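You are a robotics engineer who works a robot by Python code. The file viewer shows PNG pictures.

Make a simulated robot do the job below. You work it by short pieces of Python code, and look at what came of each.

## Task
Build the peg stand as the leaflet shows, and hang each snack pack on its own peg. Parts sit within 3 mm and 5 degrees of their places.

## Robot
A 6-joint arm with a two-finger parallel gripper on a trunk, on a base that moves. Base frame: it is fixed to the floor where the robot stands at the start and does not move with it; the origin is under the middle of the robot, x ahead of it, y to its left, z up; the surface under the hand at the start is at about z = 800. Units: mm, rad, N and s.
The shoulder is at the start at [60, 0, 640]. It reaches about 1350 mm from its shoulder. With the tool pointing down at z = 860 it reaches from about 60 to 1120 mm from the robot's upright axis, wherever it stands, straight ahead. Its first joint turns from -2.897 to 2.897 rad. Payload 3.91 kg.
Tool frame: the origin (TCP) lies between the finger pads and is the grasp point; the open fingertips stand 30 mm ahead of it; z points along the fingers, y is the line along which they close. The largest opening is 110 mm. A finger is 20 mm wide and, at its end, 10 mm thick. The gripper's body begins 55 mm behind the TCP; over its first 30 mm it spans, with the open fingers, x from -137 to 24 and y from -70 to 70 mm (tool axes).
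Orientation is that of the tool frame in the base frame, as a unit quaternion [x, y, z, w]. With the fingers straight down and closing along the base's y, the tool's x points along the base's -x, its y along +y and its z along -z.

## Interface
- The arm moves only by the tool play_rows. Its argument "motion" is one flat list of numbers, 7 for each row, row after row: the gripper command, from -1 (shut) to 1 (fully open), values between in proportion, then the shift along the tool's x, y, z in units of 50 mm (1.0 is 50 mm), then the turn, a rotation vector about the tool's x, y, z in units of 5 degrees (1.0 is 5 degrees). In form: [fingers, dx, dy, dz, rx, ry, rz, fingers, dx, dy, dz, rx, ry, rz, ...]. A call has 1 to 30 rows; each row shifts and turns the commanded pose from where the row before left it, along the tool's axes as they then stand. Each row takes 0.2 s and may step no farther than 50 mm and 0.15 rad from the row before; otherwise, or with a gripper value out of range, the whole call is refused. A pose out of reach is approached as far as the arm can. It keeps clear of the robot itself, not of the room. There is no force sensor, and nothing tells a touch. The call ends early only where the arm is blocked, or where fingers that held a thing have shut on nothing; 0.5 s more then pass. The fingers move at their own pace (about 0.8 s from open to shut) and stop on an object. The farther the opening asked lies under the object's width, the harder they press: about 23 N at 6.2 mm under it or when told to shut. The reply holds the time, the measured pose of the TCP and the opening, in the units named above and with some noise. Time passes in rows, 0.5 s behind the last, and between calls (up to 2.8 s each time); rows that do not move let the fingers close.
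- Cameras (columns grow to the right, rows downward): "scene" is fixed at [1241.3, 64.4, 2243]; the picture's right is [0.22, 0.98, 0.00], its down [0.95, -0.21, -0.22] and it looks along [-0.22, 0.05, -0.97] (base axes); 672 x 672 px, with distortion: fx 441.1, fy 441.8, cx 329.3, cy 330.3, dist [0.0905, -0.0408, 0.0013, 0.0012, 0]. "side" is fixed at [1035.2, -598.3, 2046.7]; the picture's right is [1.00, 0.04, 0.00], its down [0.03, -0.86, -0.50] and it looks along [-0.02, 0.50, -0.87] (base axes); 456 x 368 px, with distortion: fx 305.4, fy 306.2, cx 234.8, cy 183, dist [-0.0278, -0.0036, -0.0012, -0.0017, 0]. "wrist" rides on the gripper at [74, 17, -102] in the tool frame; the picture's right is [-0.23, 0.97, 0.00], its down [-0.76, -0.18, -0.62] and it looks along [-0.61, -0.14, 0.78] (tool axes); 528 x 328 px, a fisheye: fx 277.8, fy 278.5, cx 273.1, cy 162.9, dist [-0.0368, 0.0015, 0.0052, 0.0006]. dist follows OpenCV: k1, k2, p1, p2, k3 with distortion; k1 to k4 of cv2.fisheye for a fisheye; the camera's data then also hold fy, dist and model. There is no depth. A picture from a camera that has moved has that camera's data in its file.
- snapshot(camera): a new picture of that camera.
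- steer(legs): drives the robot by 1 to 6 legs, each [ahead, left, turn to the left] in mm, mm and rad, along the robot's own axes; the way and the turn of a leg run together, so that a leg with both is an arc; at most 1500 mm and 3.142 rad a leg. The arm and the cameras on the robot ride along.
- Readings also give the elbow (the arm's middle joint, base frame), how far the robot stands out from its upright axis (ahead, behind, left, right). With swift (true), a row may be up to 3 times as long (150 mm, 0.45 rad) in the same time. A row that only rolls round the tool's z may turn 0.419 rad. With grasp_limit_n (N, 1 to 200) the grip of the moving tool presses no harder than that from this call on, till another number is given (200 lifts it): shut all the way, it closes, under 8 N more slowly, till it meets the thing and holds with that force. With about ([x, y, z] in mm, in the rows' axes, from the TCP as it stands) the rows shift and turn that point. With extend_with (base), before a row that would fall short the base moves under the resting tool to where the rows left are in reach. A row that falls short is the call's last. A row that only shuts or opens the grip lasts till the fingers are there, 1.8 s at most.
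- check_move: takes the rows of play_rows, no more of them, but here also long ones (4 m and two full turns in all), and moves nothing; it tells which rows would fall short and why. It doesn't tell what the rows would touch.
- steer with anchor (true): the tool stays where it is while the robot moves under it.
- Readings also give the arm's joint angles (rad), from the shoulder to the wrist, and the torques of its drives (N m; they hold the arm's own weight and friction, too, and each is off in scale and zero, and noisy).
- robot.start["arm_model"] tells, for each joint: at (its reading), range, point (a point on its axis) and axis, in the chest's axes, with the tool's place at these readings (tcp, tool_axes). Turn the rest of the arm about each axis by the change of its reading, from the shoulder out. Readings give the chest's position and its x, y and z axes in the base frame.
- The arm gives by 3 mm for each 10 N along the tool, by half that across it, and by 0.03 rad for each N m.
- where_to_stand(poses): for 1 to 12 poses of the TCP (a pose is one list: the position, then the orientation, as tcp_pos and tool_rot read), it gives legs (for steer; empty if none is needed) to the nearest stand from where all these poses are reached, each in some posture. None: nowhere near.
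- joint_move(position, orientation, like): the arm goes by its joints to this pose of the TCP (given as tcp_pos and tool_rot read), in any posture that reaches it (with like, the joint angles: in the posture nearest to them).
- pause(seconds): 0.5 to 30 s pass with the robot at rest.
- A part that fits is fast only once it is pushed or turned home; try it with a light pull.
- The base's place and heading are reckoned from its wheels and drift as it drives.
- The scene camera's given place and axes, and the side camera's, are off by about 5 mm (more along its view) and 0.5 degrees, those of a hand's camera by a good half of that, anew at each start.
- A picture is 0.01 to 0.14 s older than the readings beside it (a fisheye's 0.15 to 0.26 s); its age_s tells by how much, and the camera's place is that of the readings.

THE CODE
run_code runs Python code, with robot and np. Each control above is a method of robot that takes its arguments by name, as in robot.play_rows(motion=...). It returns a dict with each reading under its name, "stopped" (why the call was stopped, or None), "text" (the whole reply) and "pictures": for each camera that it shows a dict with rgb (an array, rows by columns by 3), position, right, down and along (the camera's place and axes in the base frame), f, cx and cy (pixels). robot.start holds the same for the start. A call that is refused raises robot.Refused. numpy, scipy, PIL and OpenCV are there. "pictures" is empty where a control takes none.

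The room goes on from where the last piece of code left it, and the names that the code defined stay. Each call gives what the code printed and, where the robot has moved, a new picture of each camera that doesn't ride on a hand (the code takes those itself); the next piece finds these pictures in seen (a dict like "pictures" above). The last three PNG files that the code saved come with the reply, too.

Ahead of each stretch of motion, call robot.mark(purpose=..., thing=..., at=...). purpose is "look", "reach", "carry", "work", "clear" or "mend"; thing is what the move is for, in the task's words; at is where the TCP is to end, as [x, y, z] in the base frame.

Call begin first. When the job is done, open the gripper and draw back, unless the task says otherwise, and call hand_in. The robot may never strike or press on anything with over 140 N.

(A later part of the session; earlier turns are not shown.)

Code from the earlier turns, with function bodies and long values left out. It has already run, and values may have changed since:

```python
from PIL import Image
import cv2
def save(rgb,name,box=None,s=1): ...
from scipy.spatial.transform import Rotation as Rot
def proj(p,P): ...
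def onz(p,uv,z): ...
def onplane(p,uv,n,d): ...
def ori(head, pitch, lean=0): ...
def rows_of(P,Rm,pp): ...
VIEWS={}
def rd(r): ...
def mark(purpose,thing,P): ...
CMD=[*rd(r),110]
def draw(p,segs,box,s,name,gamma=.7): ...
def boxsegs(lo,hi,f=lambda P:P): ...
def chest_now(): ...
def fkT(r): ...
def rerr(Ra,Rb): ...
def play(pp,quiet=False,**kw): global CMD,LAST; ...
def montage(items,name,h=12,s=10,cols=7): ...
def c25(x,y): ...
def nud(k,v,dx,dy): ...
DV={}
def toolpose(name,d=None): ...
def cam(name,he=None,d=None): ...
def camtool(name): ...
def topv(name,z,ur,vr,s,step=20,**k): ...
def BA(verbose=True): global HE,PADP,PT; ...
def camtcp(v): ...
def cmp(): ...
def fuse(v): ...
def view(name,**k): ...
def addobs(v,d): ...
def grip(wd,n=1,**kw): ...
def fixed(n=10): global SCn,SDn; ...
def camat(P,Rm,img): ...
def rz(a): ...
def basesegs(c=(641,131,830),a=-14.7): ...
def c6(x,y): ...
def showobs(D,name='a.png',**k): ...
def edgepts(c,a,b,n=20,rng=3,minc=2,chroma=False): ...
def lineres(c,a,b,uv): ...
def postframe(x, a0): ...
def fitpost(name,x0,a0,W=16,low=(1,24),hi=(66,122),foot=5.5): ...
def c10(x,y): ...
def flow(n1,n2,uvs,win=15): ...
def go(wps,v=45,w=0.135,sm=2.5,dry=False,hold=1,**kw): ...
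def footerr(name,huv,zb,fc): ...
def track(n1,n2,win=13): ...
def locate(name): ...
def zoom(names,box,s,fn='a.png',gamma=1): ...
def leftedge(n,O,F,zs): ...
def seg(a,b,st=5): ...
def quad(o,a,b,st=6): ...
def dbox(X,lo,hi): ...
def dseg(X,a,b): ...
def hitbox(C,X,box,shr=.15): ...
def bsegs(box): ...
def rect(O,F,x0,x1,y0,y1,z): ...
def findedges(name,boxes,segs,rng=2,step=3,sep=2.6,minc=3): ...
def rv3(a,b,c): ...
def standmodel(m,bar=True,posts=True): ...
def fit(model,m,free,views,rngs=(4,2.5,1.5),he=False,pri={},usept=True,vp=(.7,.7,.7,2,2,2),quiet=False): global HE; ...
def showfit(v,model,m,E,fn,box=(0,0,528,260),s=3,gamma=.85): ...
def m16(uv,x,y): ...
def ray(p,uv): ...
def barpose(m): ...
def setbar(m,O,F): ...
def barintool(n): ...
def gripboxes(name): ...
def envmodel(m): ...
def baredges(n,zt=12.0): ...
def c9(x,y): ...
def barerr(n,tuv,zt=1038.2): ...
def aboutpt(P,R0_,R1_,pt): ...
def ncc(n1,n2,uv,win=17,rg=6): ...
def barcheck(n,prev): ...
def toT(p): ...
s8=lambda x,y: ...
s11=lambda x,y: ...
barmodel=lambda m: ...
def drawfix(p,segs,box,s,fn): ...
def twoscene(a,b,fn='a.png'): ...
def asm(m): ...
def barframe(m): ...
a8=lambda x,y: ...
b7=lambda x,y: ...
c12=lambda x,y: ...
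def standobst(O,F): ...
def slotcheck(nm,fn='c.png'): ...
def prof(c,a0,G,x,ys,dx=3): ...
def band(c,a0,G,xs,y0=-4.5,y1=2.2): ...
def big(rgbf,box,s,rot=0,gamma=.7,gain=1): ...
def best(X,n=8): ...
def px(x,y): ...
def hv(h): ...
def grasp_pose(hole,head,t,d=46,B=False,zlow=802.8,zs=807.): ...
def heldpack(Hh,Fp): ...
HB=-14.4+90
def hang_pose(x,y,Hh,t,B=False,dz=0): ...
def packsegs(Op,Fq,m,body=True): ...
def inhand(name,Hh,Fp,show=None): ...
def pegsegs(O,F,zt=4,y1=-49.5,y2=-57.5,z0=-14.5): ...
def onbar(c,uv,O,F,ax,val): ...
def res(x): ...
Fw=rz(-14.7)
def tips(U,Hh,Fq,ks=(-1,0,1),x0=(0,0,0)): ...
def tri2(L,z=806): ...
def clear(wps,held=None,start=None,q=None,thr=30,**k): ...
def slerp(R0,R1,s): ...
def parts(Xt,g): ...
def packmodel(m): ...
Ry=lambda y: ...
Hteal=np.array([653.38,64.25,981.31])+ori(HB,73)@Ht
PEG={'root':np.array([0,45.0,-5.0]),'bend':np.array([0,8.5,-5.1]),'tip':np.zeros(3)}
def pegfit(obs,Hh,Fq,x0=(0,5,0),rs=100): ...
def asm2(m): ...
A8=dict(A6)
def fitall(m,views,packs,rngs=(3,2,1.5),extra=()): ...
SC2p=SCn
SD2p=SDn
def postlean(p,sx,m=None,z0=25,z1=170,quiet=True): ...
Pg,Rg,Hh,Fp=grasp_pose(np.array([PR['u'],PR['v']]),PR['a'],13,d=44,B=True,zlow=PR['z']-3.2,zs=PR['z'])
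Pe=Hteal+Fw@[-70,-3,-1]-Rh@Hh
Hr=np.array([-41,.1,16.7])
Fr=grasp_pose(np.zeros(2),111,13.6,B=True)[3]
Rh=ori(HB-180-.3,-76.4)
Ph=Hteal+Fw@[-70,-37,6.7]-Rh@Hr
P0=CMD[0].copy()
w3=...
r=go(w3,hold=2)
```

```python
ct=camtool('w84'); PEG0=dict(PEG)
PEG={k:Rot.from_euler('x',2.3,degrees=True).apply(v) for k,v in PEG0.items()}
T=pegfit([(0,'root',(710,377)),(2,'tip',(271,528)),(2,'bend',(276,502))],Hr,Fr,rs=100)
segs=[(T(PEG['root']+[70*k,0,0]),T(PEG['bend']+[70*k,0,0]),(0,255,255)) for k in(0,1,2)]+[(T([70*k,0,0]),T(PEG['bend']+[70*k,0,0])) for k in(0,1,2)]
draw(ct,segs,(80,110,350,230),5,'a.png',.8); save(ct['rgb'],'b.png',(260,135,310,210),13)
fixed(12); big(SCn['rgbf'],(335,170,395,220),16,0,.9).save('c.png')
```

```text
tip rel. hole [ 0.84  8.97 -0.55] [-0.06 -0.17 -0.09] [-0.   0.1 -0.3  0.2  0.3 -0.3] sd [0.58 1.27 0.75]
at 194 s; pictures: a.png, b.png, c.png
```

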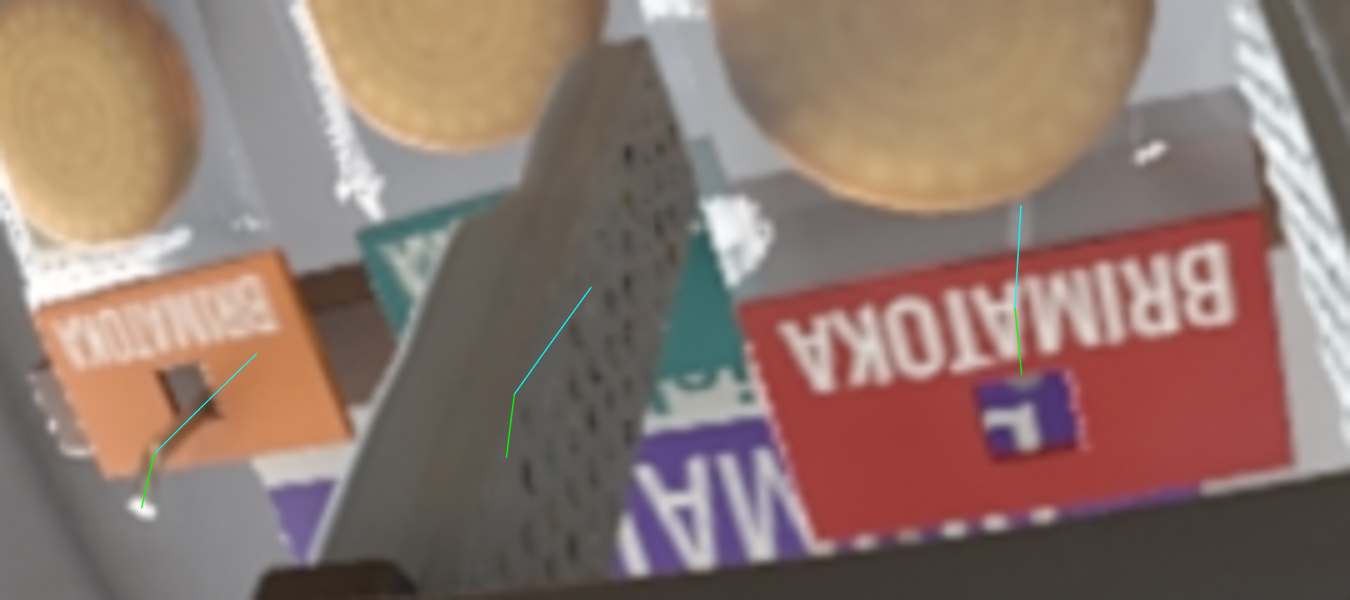

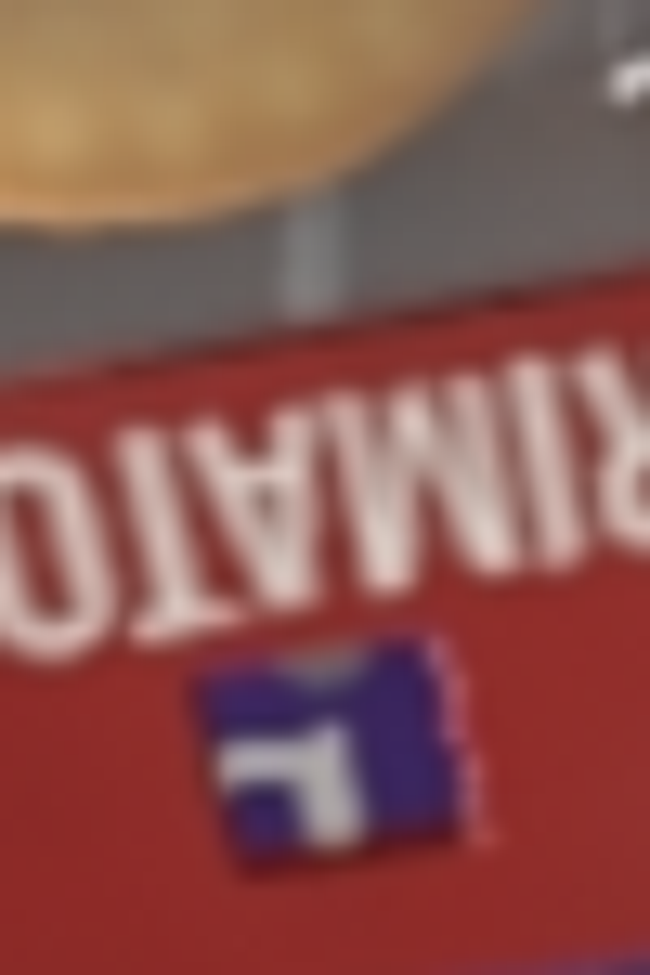

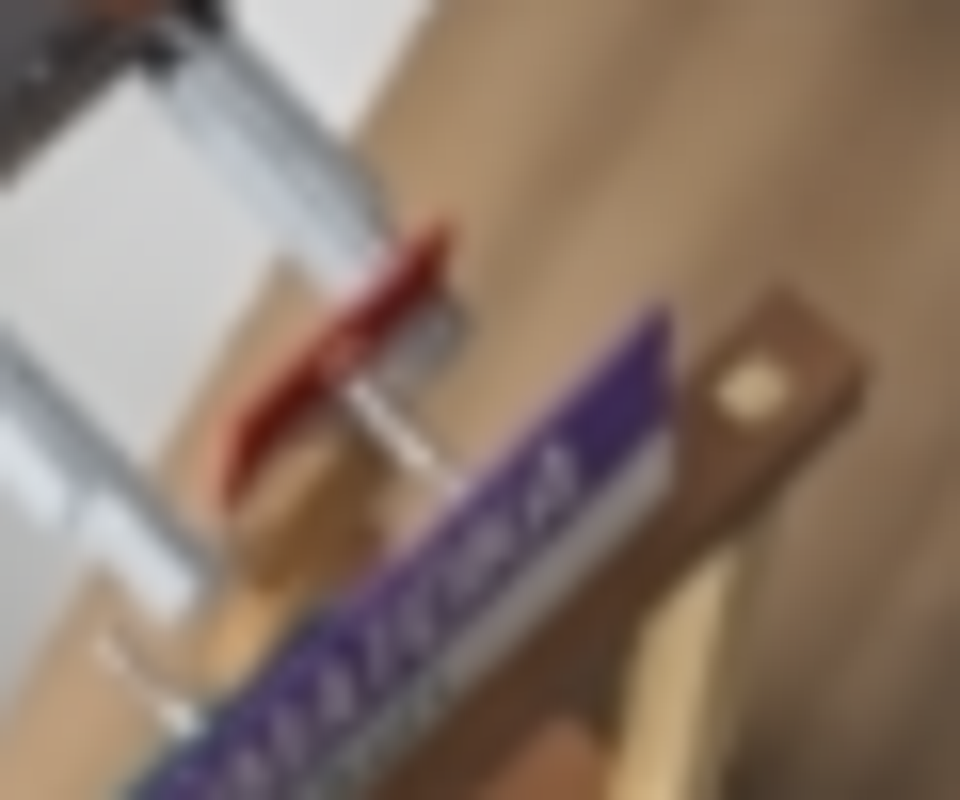

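```python
Gs=np.array([-Fr[:,1],-Fr[:,2],Fr[:,0]]).T
print([np.round((onplane(ct,c25(*p),Gs[:,1],Gs[:,1]@Hr+34.5)-Hr)@Gs,1) for p in[(379,391),(555,345),(272,58),(340,400),(220,430),(245,68),(375,494),(253,514)]])
P0=CMD[0].copy(); R0=CMD[1].copy()
Rs=Rot.from_rotvec(Fw[:,1]*np.radians(3)).as_matrix()@R0; P1=aboutpt(P0,R0,Rs,Hr); print((P1-P0)@Fw)
r=go([(P0+Fw@[.8,8,-1.1],None,None,4),(P0+Fw@[.8,16.5,-4.2],None,None,4),(P1+Fw@[.4,26,-5],Rs,None,5),(P1+Fw@[.3,33,-6.3],Rs,None,3)],sm=1,hold=3); view('w85')
```

```text
[array([ 96.1,  34.5, -27.3]), array([ 37.9,  34.5, -29.2]), array([  98.4,   34.5, -132.9]), array([111.5,  34.5, -27.4]), array([170.1,  34.5, -27.4]), array([ 108.9,   34.5, -134.4]), array([113.6,  34.5,   6.6]), array([174.1,  34.5,   7.3])]
[-1.88  0.    0.04]
t 196.8 cmd [583.43  79.04 984.39] dP [-2.34 -0.65  0.71] dR [ 1.94 -1.65  3.56] | fk [-1.84 -2.19  1.3 ] [ 3.81 -3.52  3.41] w 59.1 stop None
   q [-1.742, -0.188, 0.0, 2.211, -1.536, 1.086, 2.016] tau [0.1, -15.31, -1.68, -21.39, -0.77, 1.1, 0.41] chest [496.1, -259.7, 639.1]
w85 cam-cmd [-3.14 -0.15  1.46] [ 0.25 -0.78  3.12]
at 197 s; pictures: scene, side, w85.png
```

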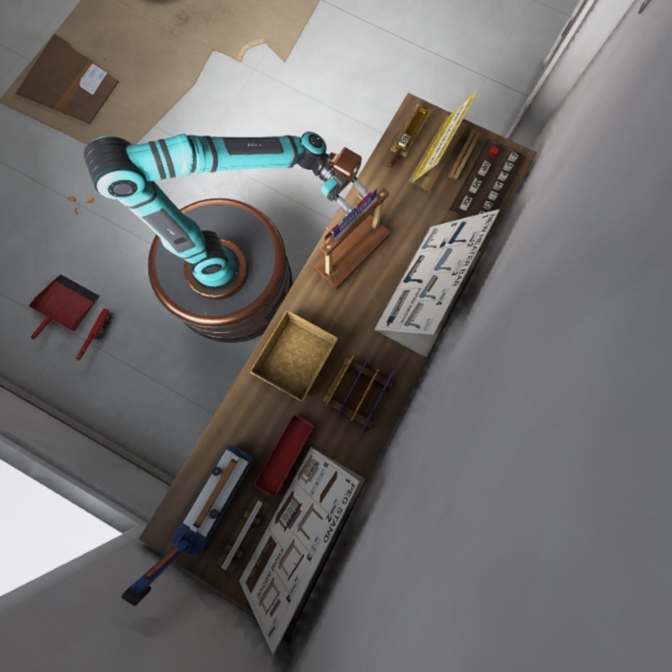

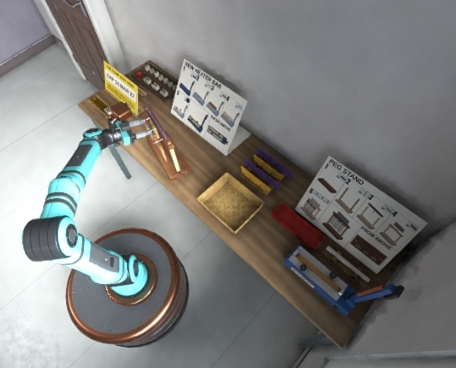

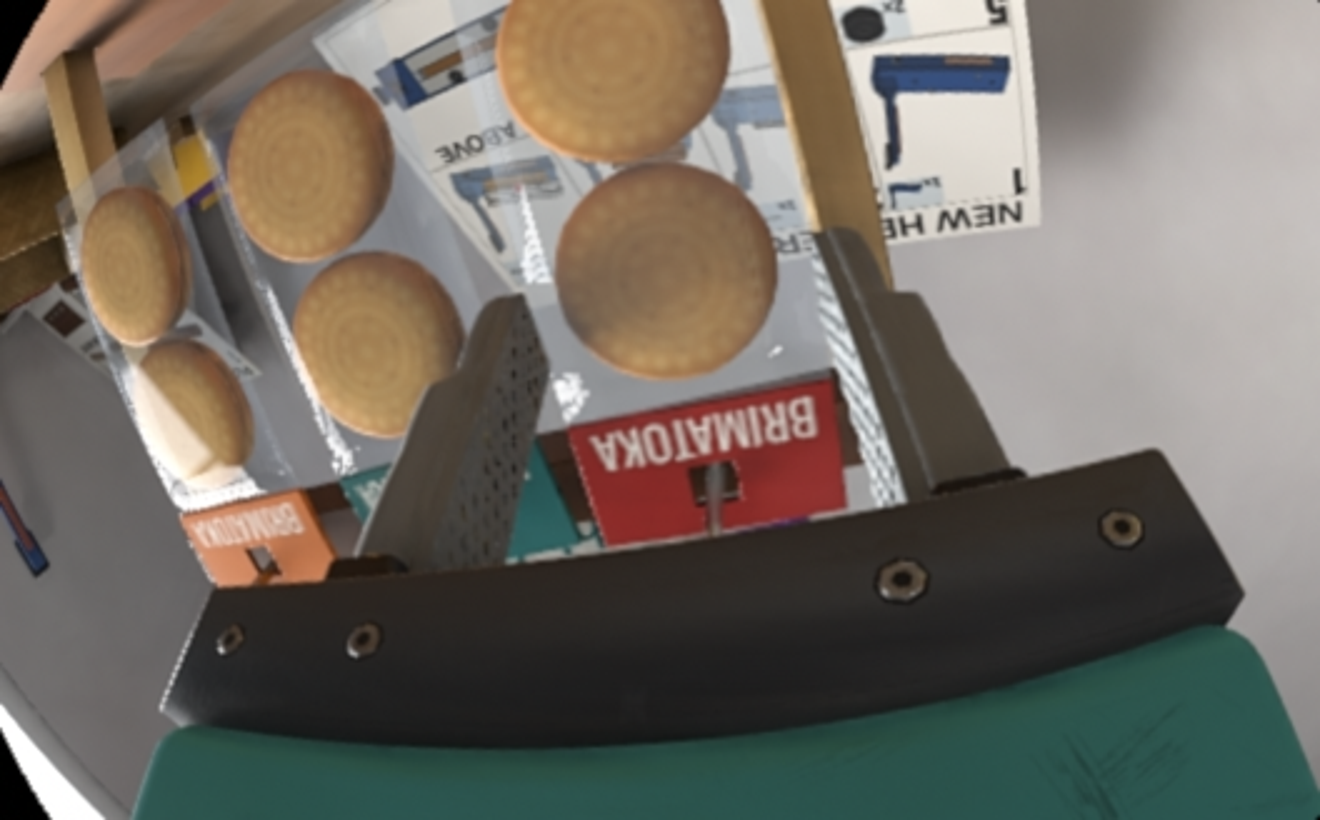

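```python
ct=camtool('w85'); save(ct['rgb'],'a.png',(262,170,312,220),16)
for y in(19,21,23): print('root at',y,np.round((onplane(ct,c25(717,469),Gs[:,1],Gs[:,1]@Hr+y)-Hr)@Gs,1))
for y in(1.5,3.5): print([np.round((onplane(ct,c25(*p),Gs[:,1],Gs[:,1]@Hr+y)-Hr)@Gs,1) for p in[(340,478),(537,445),(579,541),(190,106)]])
print([(np.array([x,-39.6,30])-Hr)@Gs for x in(-10,10)])
fixed(16); SC3a=SCn; SD3a=SDn
def shift(p0,p1,X,h=5):
    uv=proj(toT(p0),np.array(X,float)); g=np.dstack(np.meshgrid(np.arange(-h,h+.1,.5),np.arange(-h,h+.1,.5)))+uv
    S=lambda p,d:cv2.remap(cv2.resize(p['rgbf'].astype(np.float32),None,fx=4,fy=4,interpolation=cv2.INTER_CUBIC),((g[...,0]+d[0]+.5)*4-.5).astype(np.float32),((g[...,1]+d[1]+.5)*4-.5).astype(np.float32),cv2.INTER_LINEAR)
    a=S(p0,[0,0]); d=np.zeros(2)
    for it in range(12):
        b=S(p1,d); J=np.stack([((S(p1,d+e)-S(p1,d-e))/.5).ravel() for e in np.eye(2)*.25]+[b.ravel()],1); d=d+np.linalg.lstsq(J,(a-b).ravel(),rcond=None)[0][:2]
    return (onz(toT(p0),uv+d,X[2])-X)@Fw
def barshift(a,b):
    Ob,Fb=barframe(A8)
    print('scene A',shift(a[0],b[0],Ob+Fb@[-115,0,0],3)[:2],'B',shift(a[0],b[0],Ob+Fb@[115,0,0],3)[:2],'side B',shift(a[1],b[1],Ob+Fb@[115,0,0],2.5)[:2],'base',shift(a[0],b[0],Ob+Fb@[135,57,-207],4)[:2],shift(a[0],b[0],Ob+Fb@[-135,57,-207],4)[:2])
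barshift((SC2p,SD2p),(SC3a,SD3a))
```

```text
root at 19 [ 0.8 19.   7.4]
root at 21 [ 1.1 21.   8.6]
root at 23 [ 1.3 23.   9.7]
[array([ 97.3,   1.5, -16.8]), array([ 38.7,   1.5, -16.5]), array([36.7,  1.5, 11.7]), array([ 105. ,    1.5, -123.1])]
[array([ 99. ,   3.5, -15.8]), array([ 39.5,   3.5, -15.6]), array([37.5,  3.5, 13. ]), array([ 106.7,    3.5, -123.7])]
[array([ 39.7 ,   5.64, -33.26]), array([ 39.7 ,   0.93, -52.7 ])]
scene A [0.01 0.01] B [ 0.03 -0.01] side B [-0.01  0.01] base [ 0.09 -0.06] [ 0.1  -0.05]
at 197 s; pictures: a.png
```

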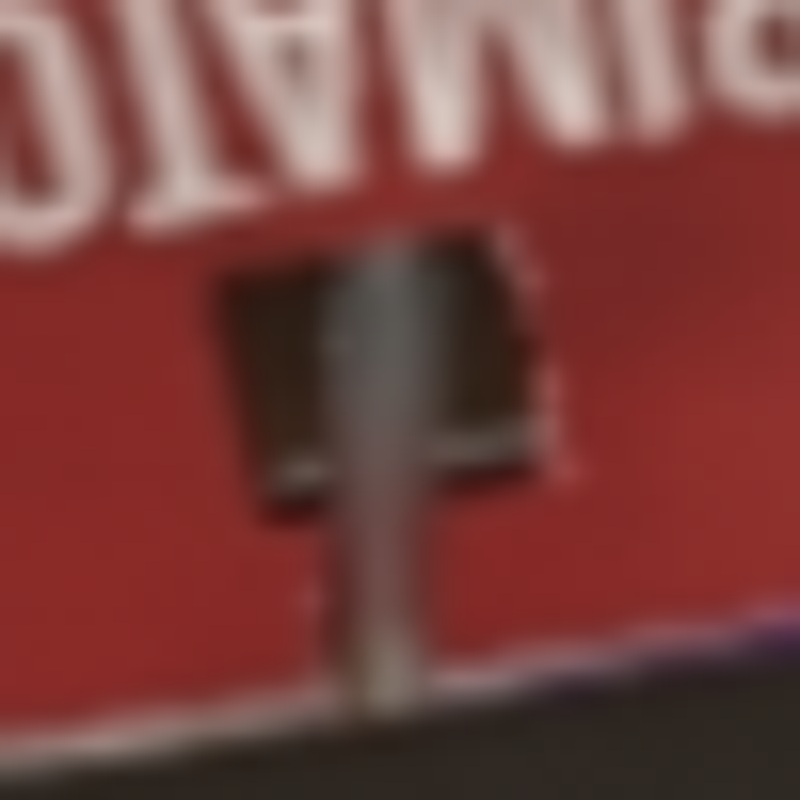

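```python
r=go([(CMD[0]+Fw@[-.3,1.4,-1.5],None,None,3)],sm=1,hold=1)
P0=CMD[0].copy(); mark('clear','red snack pack',P0+Fw@[-2,-60,5])
r=grip(64.5,3); view('w86',show=False)
assert r['gripper_width']>62
r=go([(P0+Fw@[-.3,-15,0],None,None,6),(P0+Fw@[-2,-60,5],None,None,22)],hold=3); view('w87')
fixed(16); SC3=SCn; SD3=SDn; barshift((SC2p,SD2p),(SC3,SD3)); save(VIEWS['w86']['rgb'],'a.png',None,2.5)
```

```text
t 197.6 cmd [583.49  80.47 982.89] dP [-1.46 -1.64  0.31] dR [ 0.86 -1.03  3.13] | fk [-2.28 -2.18  1.33] [ 3.32 -3.62  3.39] w 59.1 stop None
   q [-1.74, -0.185, 0.0, 2.211, -1.538, 1.084, 2.019] tau [0.72, -14.65, -1.15, -22.05, -0.92, 1.02, 0.42] chest [496.1, -259.7, 639.1]
t 198.6 cmd [583.49  80.47 982.89] dP [-1.09 -1.45  0.41] dR [ 0.01 -2.35  1.96] | fk [-2.26 -2.16  1.33] [ 3.06 -4.52  3.62] w 63.9 stop None
   q [-1.74, -0.185, 0.0, 2.211, -1.538, 1.084, 2.018] tau [0.37, -15.15, -2.11, -21.49, -0.96, 1.04, 0.38] chest [496.1, -259.7, 639.1]
w86 cam-cmd [-0.69  0.28  0.61] [-0.97 -2.48  2.44]
t 202.0 cmd [566.33  22.94 987.89] dP [-1.93 -0.36  0.31] dR [ 1.32 -2.72  5.07] | fk [-2.43 -2.8   1.82] [ 3.15 -3.94  3.26] w 63.9 stop None
   q [-1.871, -0.222, 0.0, 2.232, -1.477, 1.203, 2.009] tau [0.44, -12.41, -1.94, -21.16, -0.79, 0.87, 0.29] chest [496.0, -259.9, 639.1]
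w87 cam-cmd [-2.81 -0.13  0.9 ] [-0.58 -1.3   4.05]
scene A [ 0.08 -0.27] B [ 0.2  -0.77] side B [-0.04 -0.72] base [ 0.06 -0.06] [ 0.12 -0.06]
at 202 s; pictures: scene, side, w87.png, a.png
```

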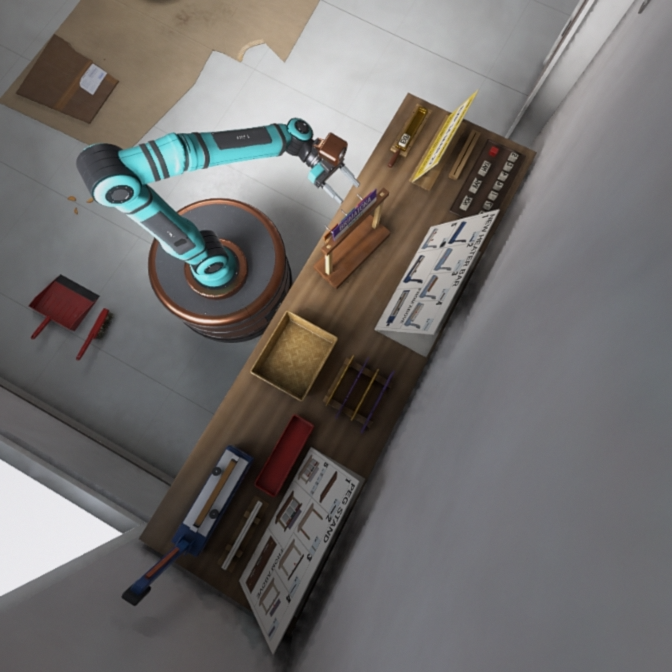

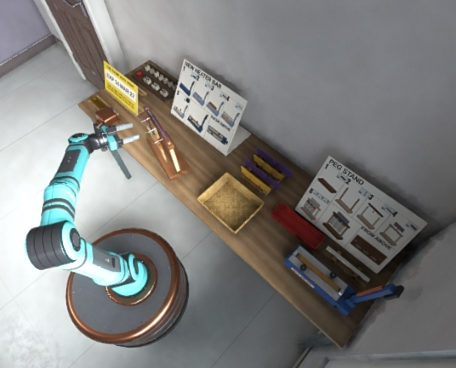

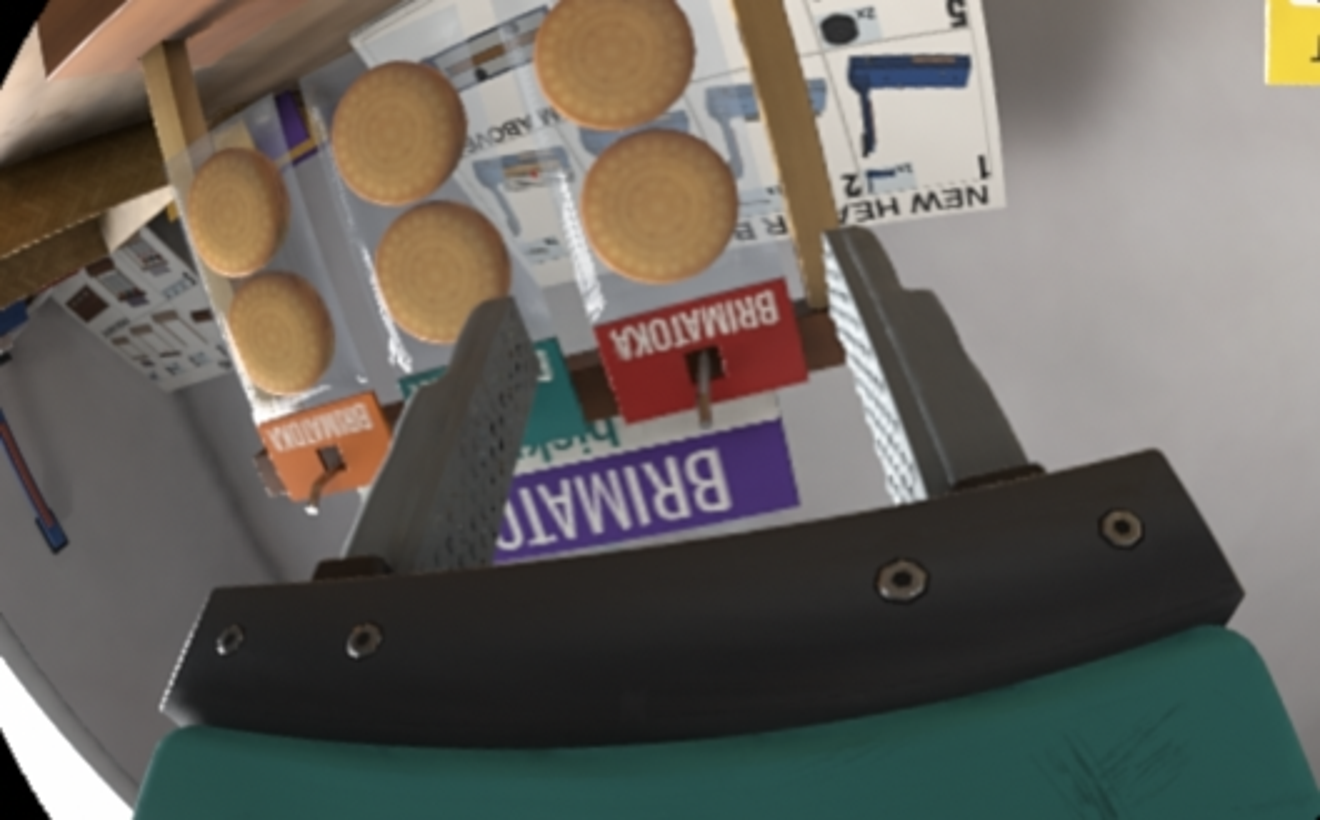

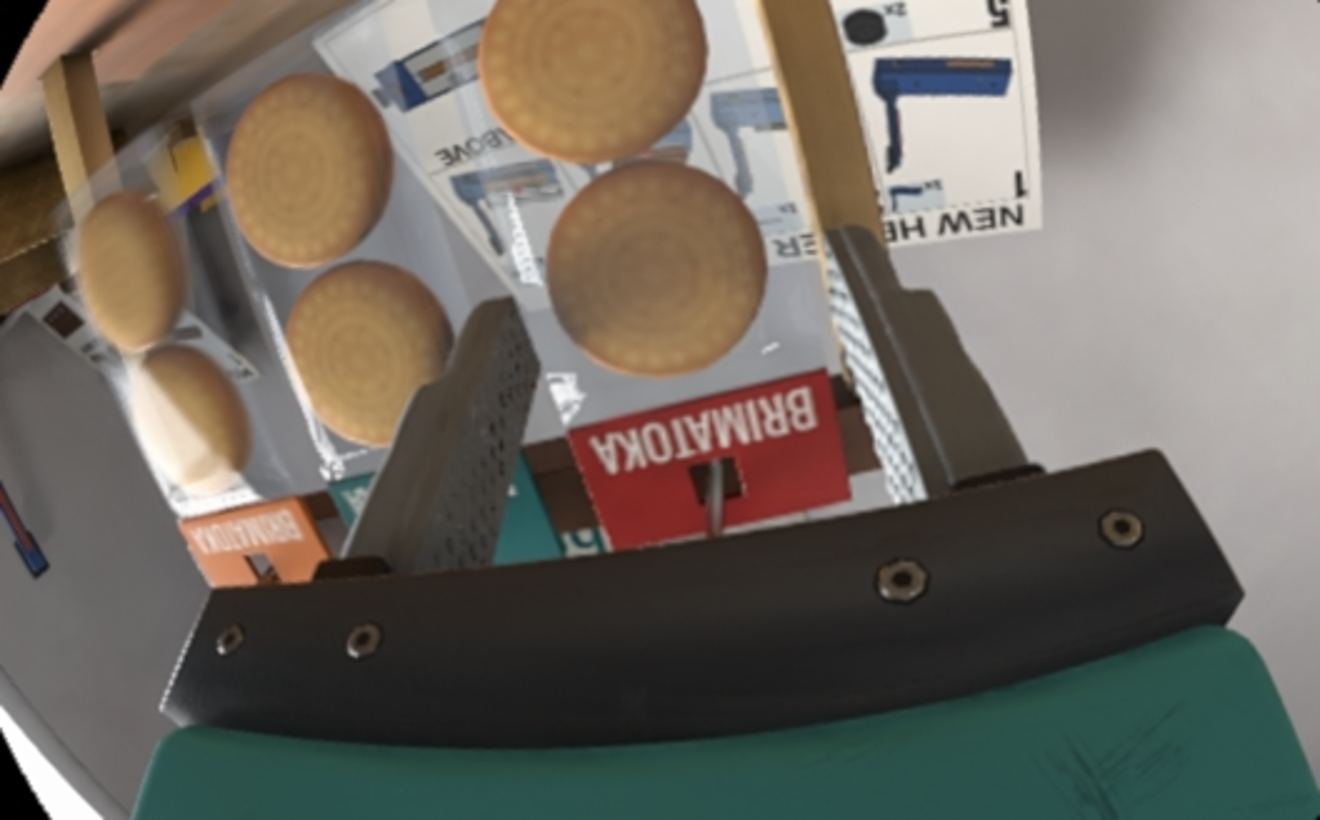

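```python
A9=dict(A8); A9.update(dv=-3.7,xr=2,t_x=0,t_sw=0,t_yaw=0,t_y=-31,r_x=0,r_y=-30.5,r_z=-17.4,r_yaw=0,r_sw=0,r_pt=0,cr=2.5)
view('w88',show=False); E=fitall(A9,['w88'],'rto',rngs=(3.5,2.5,1.5)); showfit('w88',asm2,A9,E,'a.png')
O9,F9=barframe(A9); Fb=rz(-14.4)
Rp=ori(-14.4-90,-80); TIP=np.array([-10,0,30.]); print(Rp@TIP@Fb, Rp@[10,0,30]@Fb)
C0=np.array([A9['bu'],A9['bv'],1038.3])+Fb@[1,-1.5,46]   # card's front face, upright, 46 above the bar
Pp=lambda y:C0+Fb@[0,y,0]-Rp@TIP+[1.2,.8,-.5]
w1=[(Pp(-85)+Fb@[-25,0,-12],Rp,64,30),(Pp(-45),Rp,64,25),(Pp(-16),Rp,64,12)]
q,s=clear(w1,thr=35); clear([(Pp(13),Rp,64,3)],start=s,q=q,thr=35)
```

```text
w88 cam-cmd [-2.81 -0.13  0.9 ] [-0.58 -1.3   4.05]
du=0.57(0.91) dv=-1.11(0.96) da=-0.61(0.36) rz=1038.31(0.29) xr=2.72(0.76) cr=2.50(1.50) cx=-0.00(0.70) ch=52.00(0.70) r_x=-0.67(0.51) r_y=-30.95(1.15) r_z=-17.44(0.40) r_yaw=-0.77(0.89) r_sw=-0.28(0.18) r_pt=0.46(0.61) t_x=-0.26(0.93) t_y=-35.87(1.71) t_z=-17.27(0.53) t_yaw=4.51(0.99) t_sw=1.16(0.51) t_pt=-0.22(0.81) o_x=0.84(1.42) o_y=-33.04(1.71) o_z=-17.41(0.46) o_yaw=1.22(0.89) o_sw=-0.27(0.81) o_pt=1.80(1.07) | med res 0.13
   w88 391 [-0.45  0.89  1.33 -7.86  2.5   0.06] tcp [563.51  23.59 989.82]
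[ 0.   31.28  4.64] [  0.    27.81 -15.06]
rows 10 err 0.0000 end [-1.64 -0.33  2.17 -1.53  1.02  1.78] maxstep [0.05 0.04 0.01 0.01 0.05 0.06] margin [0.99 1.12 0.33 1.34 0.8  0.99]
   clear: {'fing/pegs': (28.3, 2), 'fing/teal': (28.9, 7), 'fing/orange': (28.7, 6), 'fing/bar': (26.9, 9), 'fing/card': (15.5, 9)}
rows 13 err 0.0000 end [-1.58 -0.3   2.15 -1.55  0.96  1.79] maxstep [0.01 0.   0.   0.   0.01 0.  ] margin [1.22 1.13 0.39 1.32 0.98 1.22]
   clear: {'fing/bar': (25.6, 4), 'fing/card': (-1.5, 7), 'fing/teal': (30.7, 0), 'fing/orange': (30.8, 0)}
at 202 s; pictures: a.png
```

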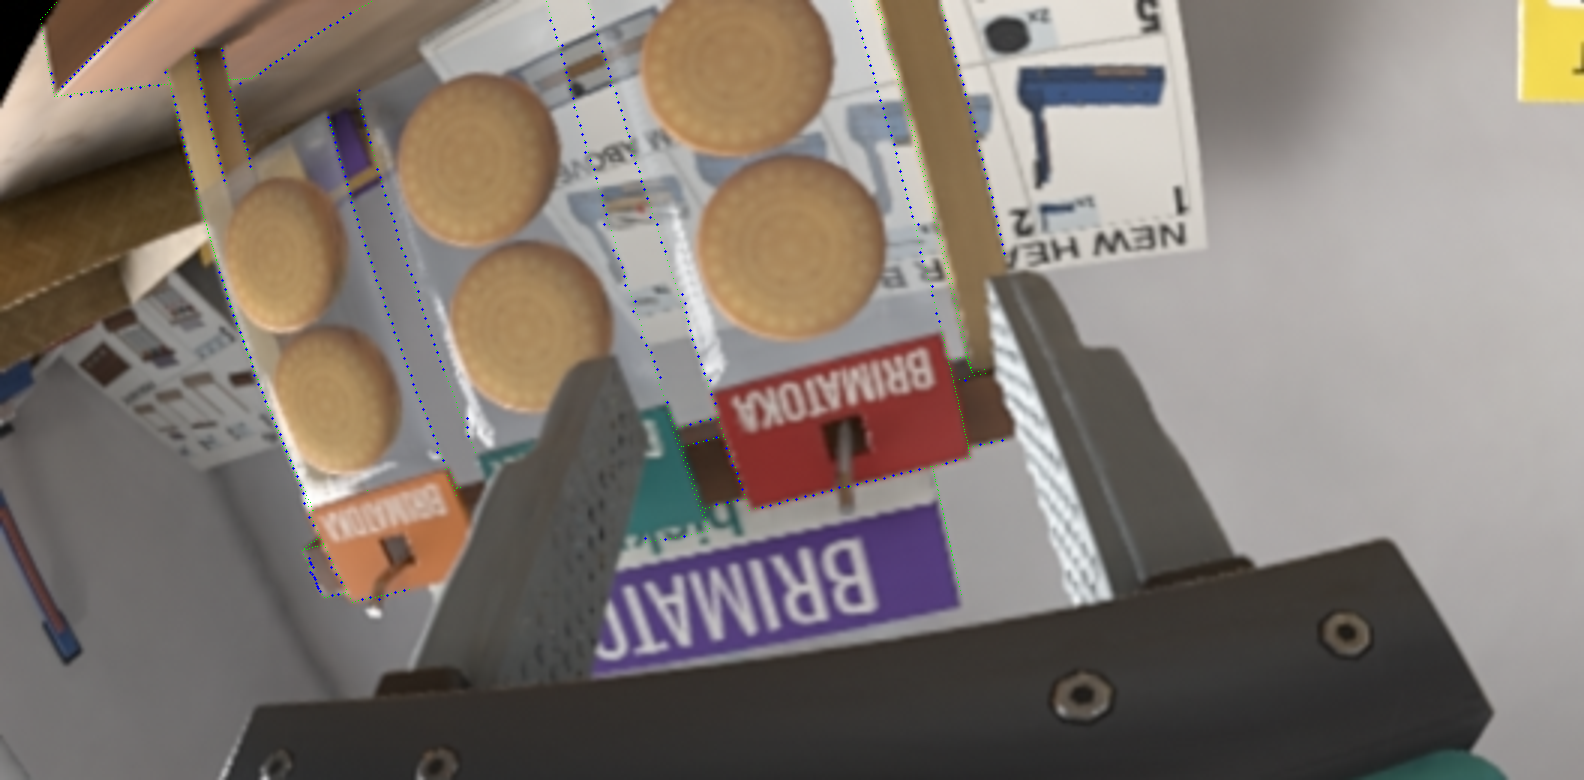

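```python
mark('work','peg stand',Pp(12))
r=go(w1+[(Pp(7),Rp,64,3)],hold=2); view('w89'); fixed(16); SC4=SCn; SD4=SDn; barshift((SC3,SD3),(SC4,SD4))
print('card top',shift(SC3,SC4,O9+F9@[-90,-2,50],4),shift(SC3,SC4,O9+F9@[90,-2,50],4))
```

```text
t 206.1 cmd [ 660.51   95.22 1079.16] dP [-0.1  -0.51  0.94] dR [-5.89 -1.13  0.85] | fk [-1.63 -3.    0.72] [-3.79 -2.11  0.81] w 63.9 stop None
   q [-1.599, -0.312, 0.0, 2.154, -1.534, 0.984, 1.777] tau [-0.3, -7.24, -2.03, -21.67, -0.84, 0.77, 0.37] chest [496.2, -260.1, 639.1]
w89 cam-cmd [-1.6  -0.   -0.39] [-7.07  0.96 -0.41]
scene A [-0.11  4.86] B [0.26 4.56] side B [-1.46  4.69] base [ 0.1  -0.01] [ 0.14 -0.06]
card top [-1.34  5.09  0.  ] [1.06 0.67 0.  ]
at 206 s; pictures: scene, side, w89.png
```

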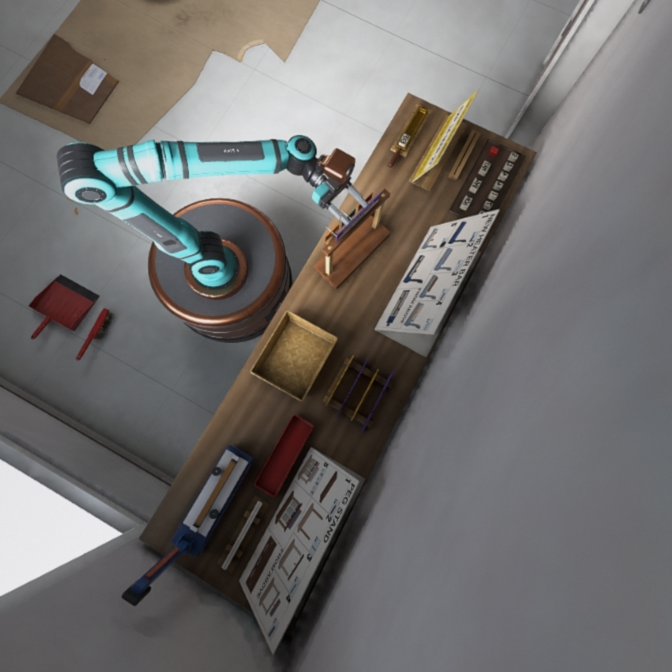

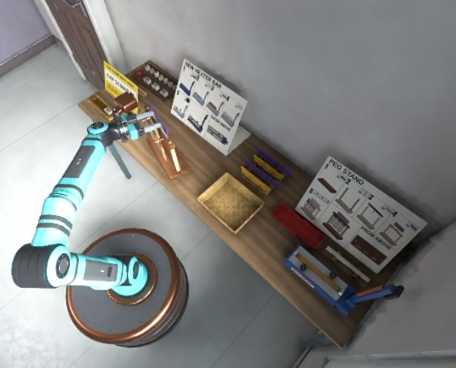

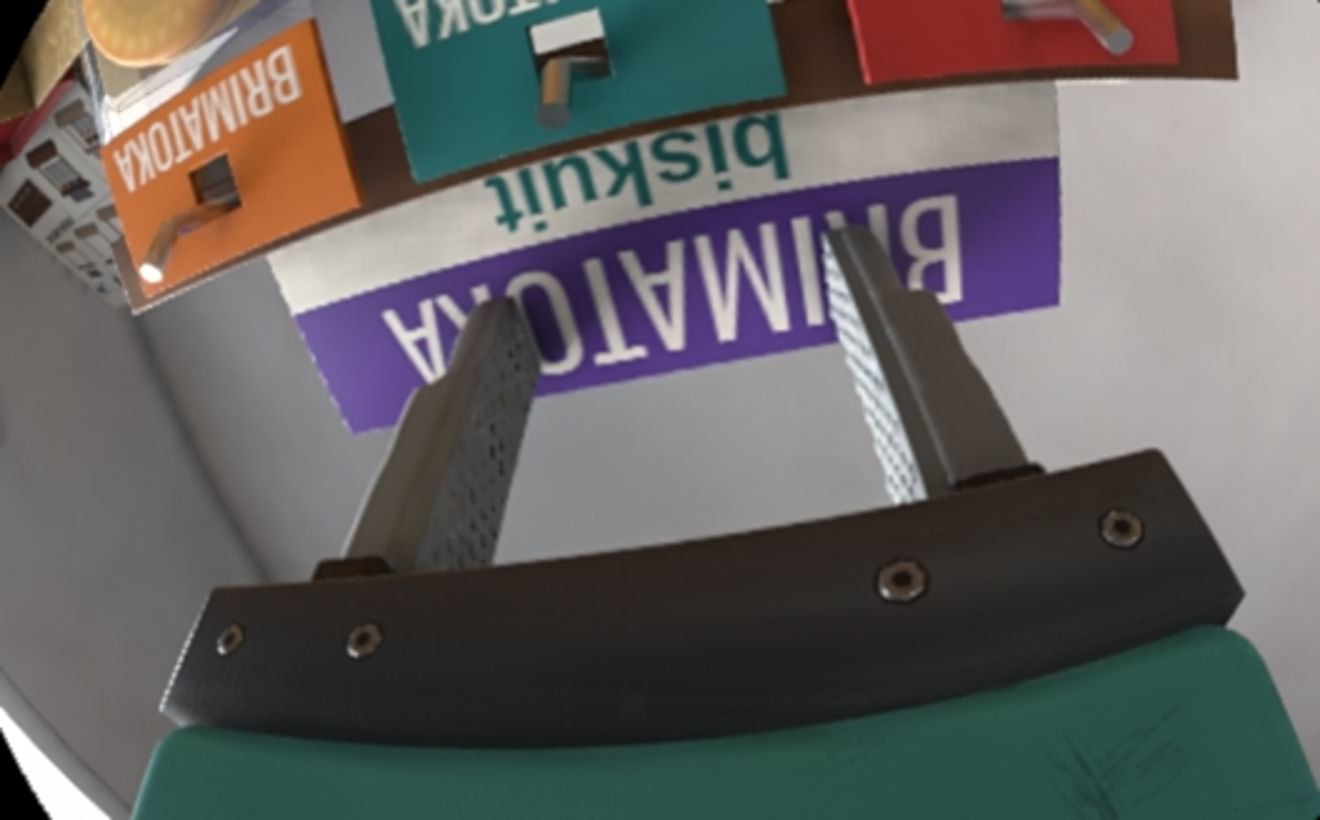

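```python
def baselift(a,b):
    Ob=np.array([A9['bu'],A9['bv'],831.]); Fq=rz(A9['ba'])
    print('base front corner: scene',shift(a[0],b[0],Ob+Fq@[135,-55,0],4)[:2],'side',shift(a[1],b[1],Ob+Fq@[135,-55,0],4)[:2])
prev=(SC4,SD4)
r=go([(Pp(14),Rp,64,2)],sm=1,hold=2); fixed(16); SC5=SCn; SD5=SDn; barshift(prev,(SC5,SD5)); baselift((SC3,SD3),(SC5,SD5))
```

```text
t 207.6 cmd [ 662.26  102.   1079.16] dP [-1.89 -1.05 -0.06] dR [-5.89 -1.13  0.85] | fk [-3.22 -3.23  1.86] [-2.54 -1.69  3.45] w 63.9 stop None
   q [-1.587, -0.305, 0.0, 2.147, -1.539, 0.97, 1.778] tau [0.3, -7.49, -1.81, -22.8, -0.85, 0.95, 0.34] chest [496.2, -260.0, 639.1]
scene A [-0.01  5.7 ] B [0.4  4.74] side B [0.75 5.29] base [ 0.08 -0.01] [ 0.04 -0.13]
base front corner: scene [-0.22 -0.33] side [-0.37 -0.1 ]
at 208 s; pictures: scene, side
```

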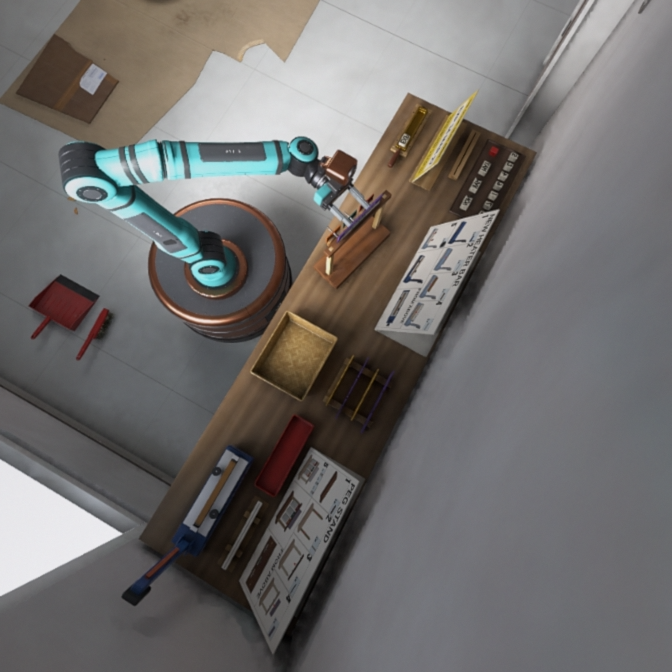

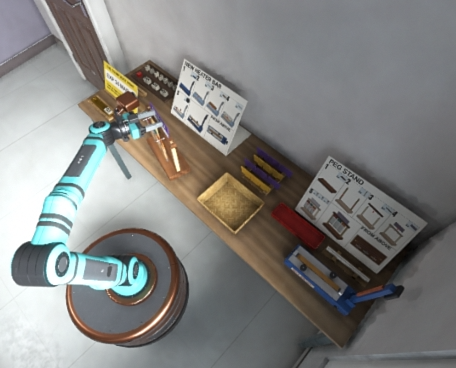

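```python
mark('clear','peg stand',Pp(-40))
r=go([(Pp(-8),Rp,64,2),(Pp(-40),Rp,64,12)],sm=1.5,hold=3); view('w90'); fixed(16); SC6_=SCn; SD6_=SDn; barshift((SC3,SD3),(SC6_,SD6_)); baselift((SC3,SD3),(SC6_,SD6_))
```

```text
t 211.5 cmd [ 648.83   49.69 1079.16] dP [-2.05 -0.21  0.44] dR [-5.1   0.18  2.08] | fk [-2.69 -3.61  1.32] [-2.62 -2.29  0.74] w 63.9 stop None
   q [-1.707, -0.353, 0.0, 2.183, -1.503, 1.089, 1.77] tau [0.84, -5.47, -1.81, -23.13, -0.94, 0.67, 0.33] chest [496.1, -260.2, 639.1]
w90 cam-cmd [-3.05 -1.6   1.21] [-7.08  0.96 -0.95]
scene A [-0.21  0.64] B [0.29 1.8 ] side B [-0.28  1.63] base [ 0.12 -0.01] [ 0.07 -0.04]
base front corner: scene [-0.27 -0.28] side [-0.34 -0.07]
at 212 s; pictures: scene, side, w90.png
```

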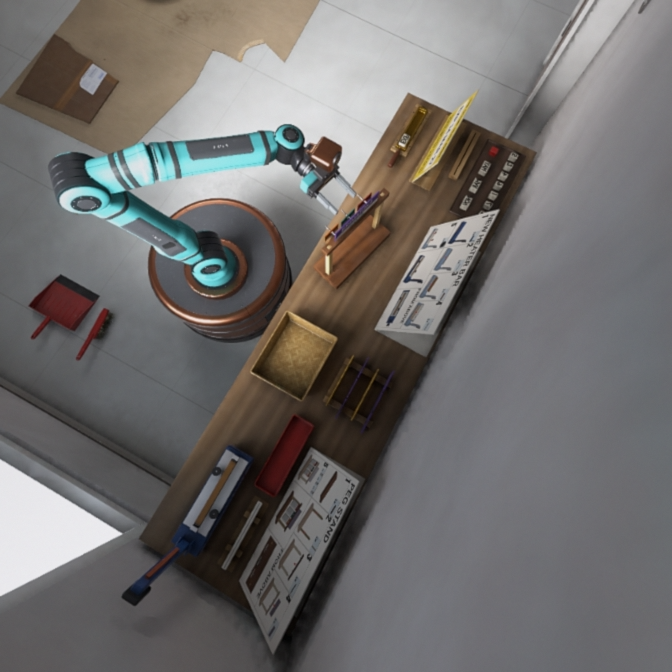

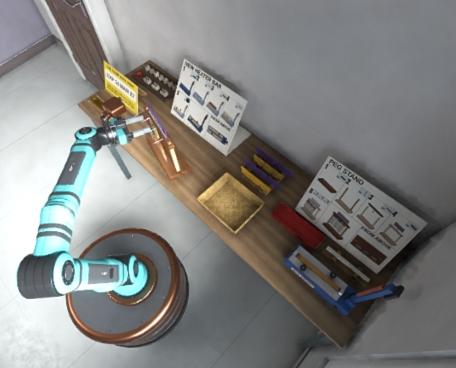

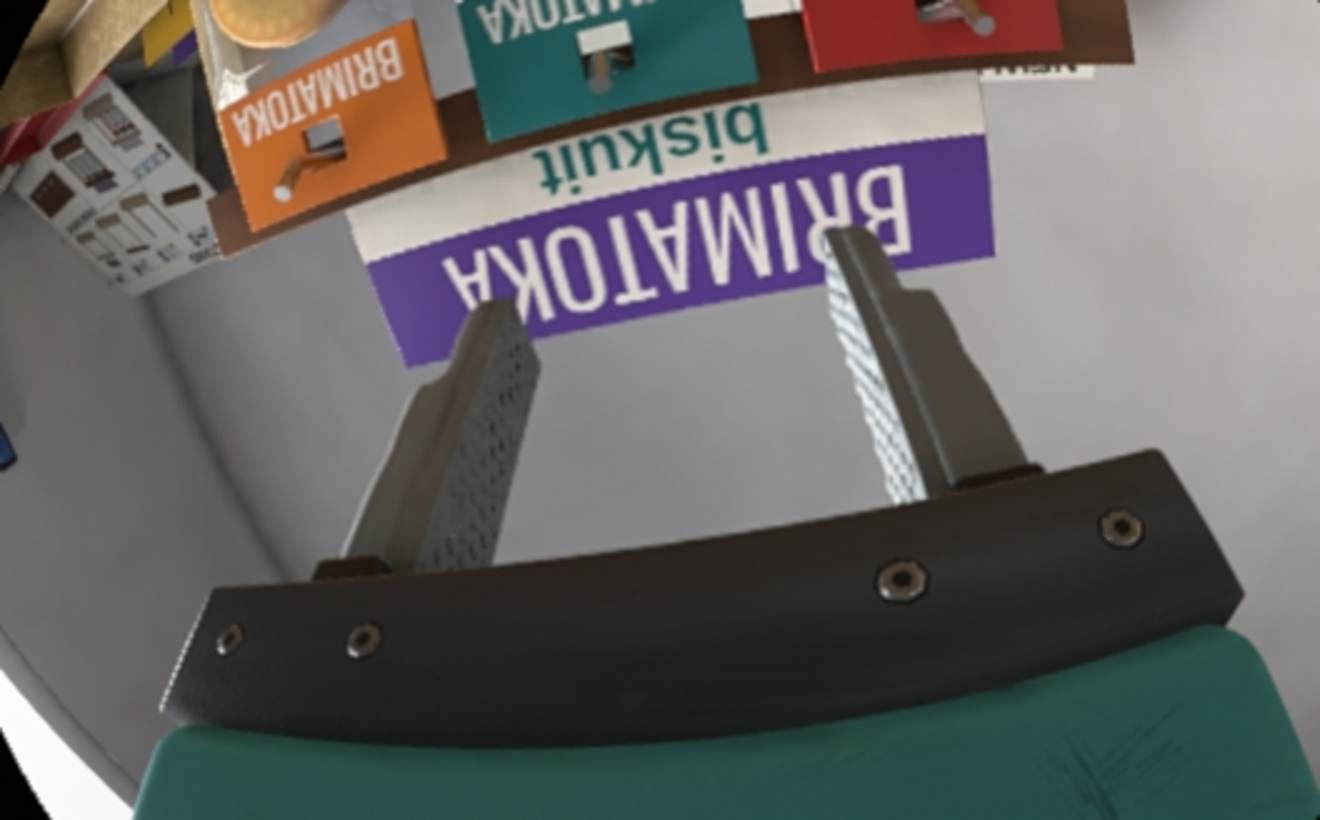

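```python
A10=dict(A9); A10.update(dv=-2.2,xr=1.5,cr=-1.5,t_y=-32,t_yaw=3,da=-.6)
DV['w90']=np.array([0,0,0,-.004,0,0]); E=fitall(A10,['w90'],'rto',rngs=(4,2.5,1.5)); showfit('w90',asm2,A10,E,'a.png',(60,0,480,160),3.6)
def rect_top(p,z,s=4):
    xs=np.arange(-150,150,1/s); ys=np.arange(40,-75,-1/s); Ob=np.array([A9['bu'],A9['bv'],z]); Fq=rz(A9['ba'])
    X=Ob+xs[None,:,None]*Fq[:,0]+ys[:,None,None]*Fq[:,1]; uv=proj(p,X.reshape(-1,3)).reshape(len(ys),len(xs),2).astype(np.float32)
    im=(255*(np.clip(cv2.remap(p['rgbf'].astype(np.float32),uv[...,0],uv[...,1],cv2.INTER_CUBIC),0,255)/255)**.7).astype(np.uint8)
    for y in(0,-32):
        for x in range(0,im.shape[1],20): cv2.line(im,(x,(40-y)*s),(x+3,(40-y)*s),(0,255,0),1)
    for x in(-115,-70,0,70,115):
        for y in range(0,im.shape[0],20): cv2.line(im,((x+150)*s,y),((x+150)*s,y+3),(0,255,0),1)
    return im
Image.fromarray(np.vstack([rect_top(toT(SC6_),1036),rect_top(toT(SD6_),1036)])).save('b.png')
Image.fromarray(np.vstack([rect_top(toT(p),1090.5)[60:280] for p in(SC3,SC4,SC6_,SD6_)])).save('c.png')
```

```text
du=1.16(1.11) dv=-0.44(1.27) da=-0.19(0.34) rz=1038.35(0.39) xr=1.50(1.36) cr=-3.56(1.58) cx=0.79(0.29) ch=54.33(0.30) r_x=-0.01(1.77) r_y=-32.01(2.70) r_z=-17.40(0.50) r_yaw=0.01(4.67) r_sw=-0.45(3.15) r_pt=0.03(1.49) t_x=0.75(1.33) t_y=-32.24(2.89) t_z=-17.40(0.50) t_yaw=-0.34(4.90) t_sw=1.86(0.72) t_pt=0.07(1.50) o_x=1.33(2.55) o_y=-33.04(2.86) o_z=-17.40(0.50) o_yaw=-1.38(4.92) o_sw=-1.01(1.34) o_pt=-0.10(1.46) | med res 0.09
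   w90 253 [-0.11 -0.2   0.36 -0.34 -1.98 -0.42] tcp [ 646.17   48.59 1080.35]
at 212 s; pictures: a.png, b.png, c.png
```

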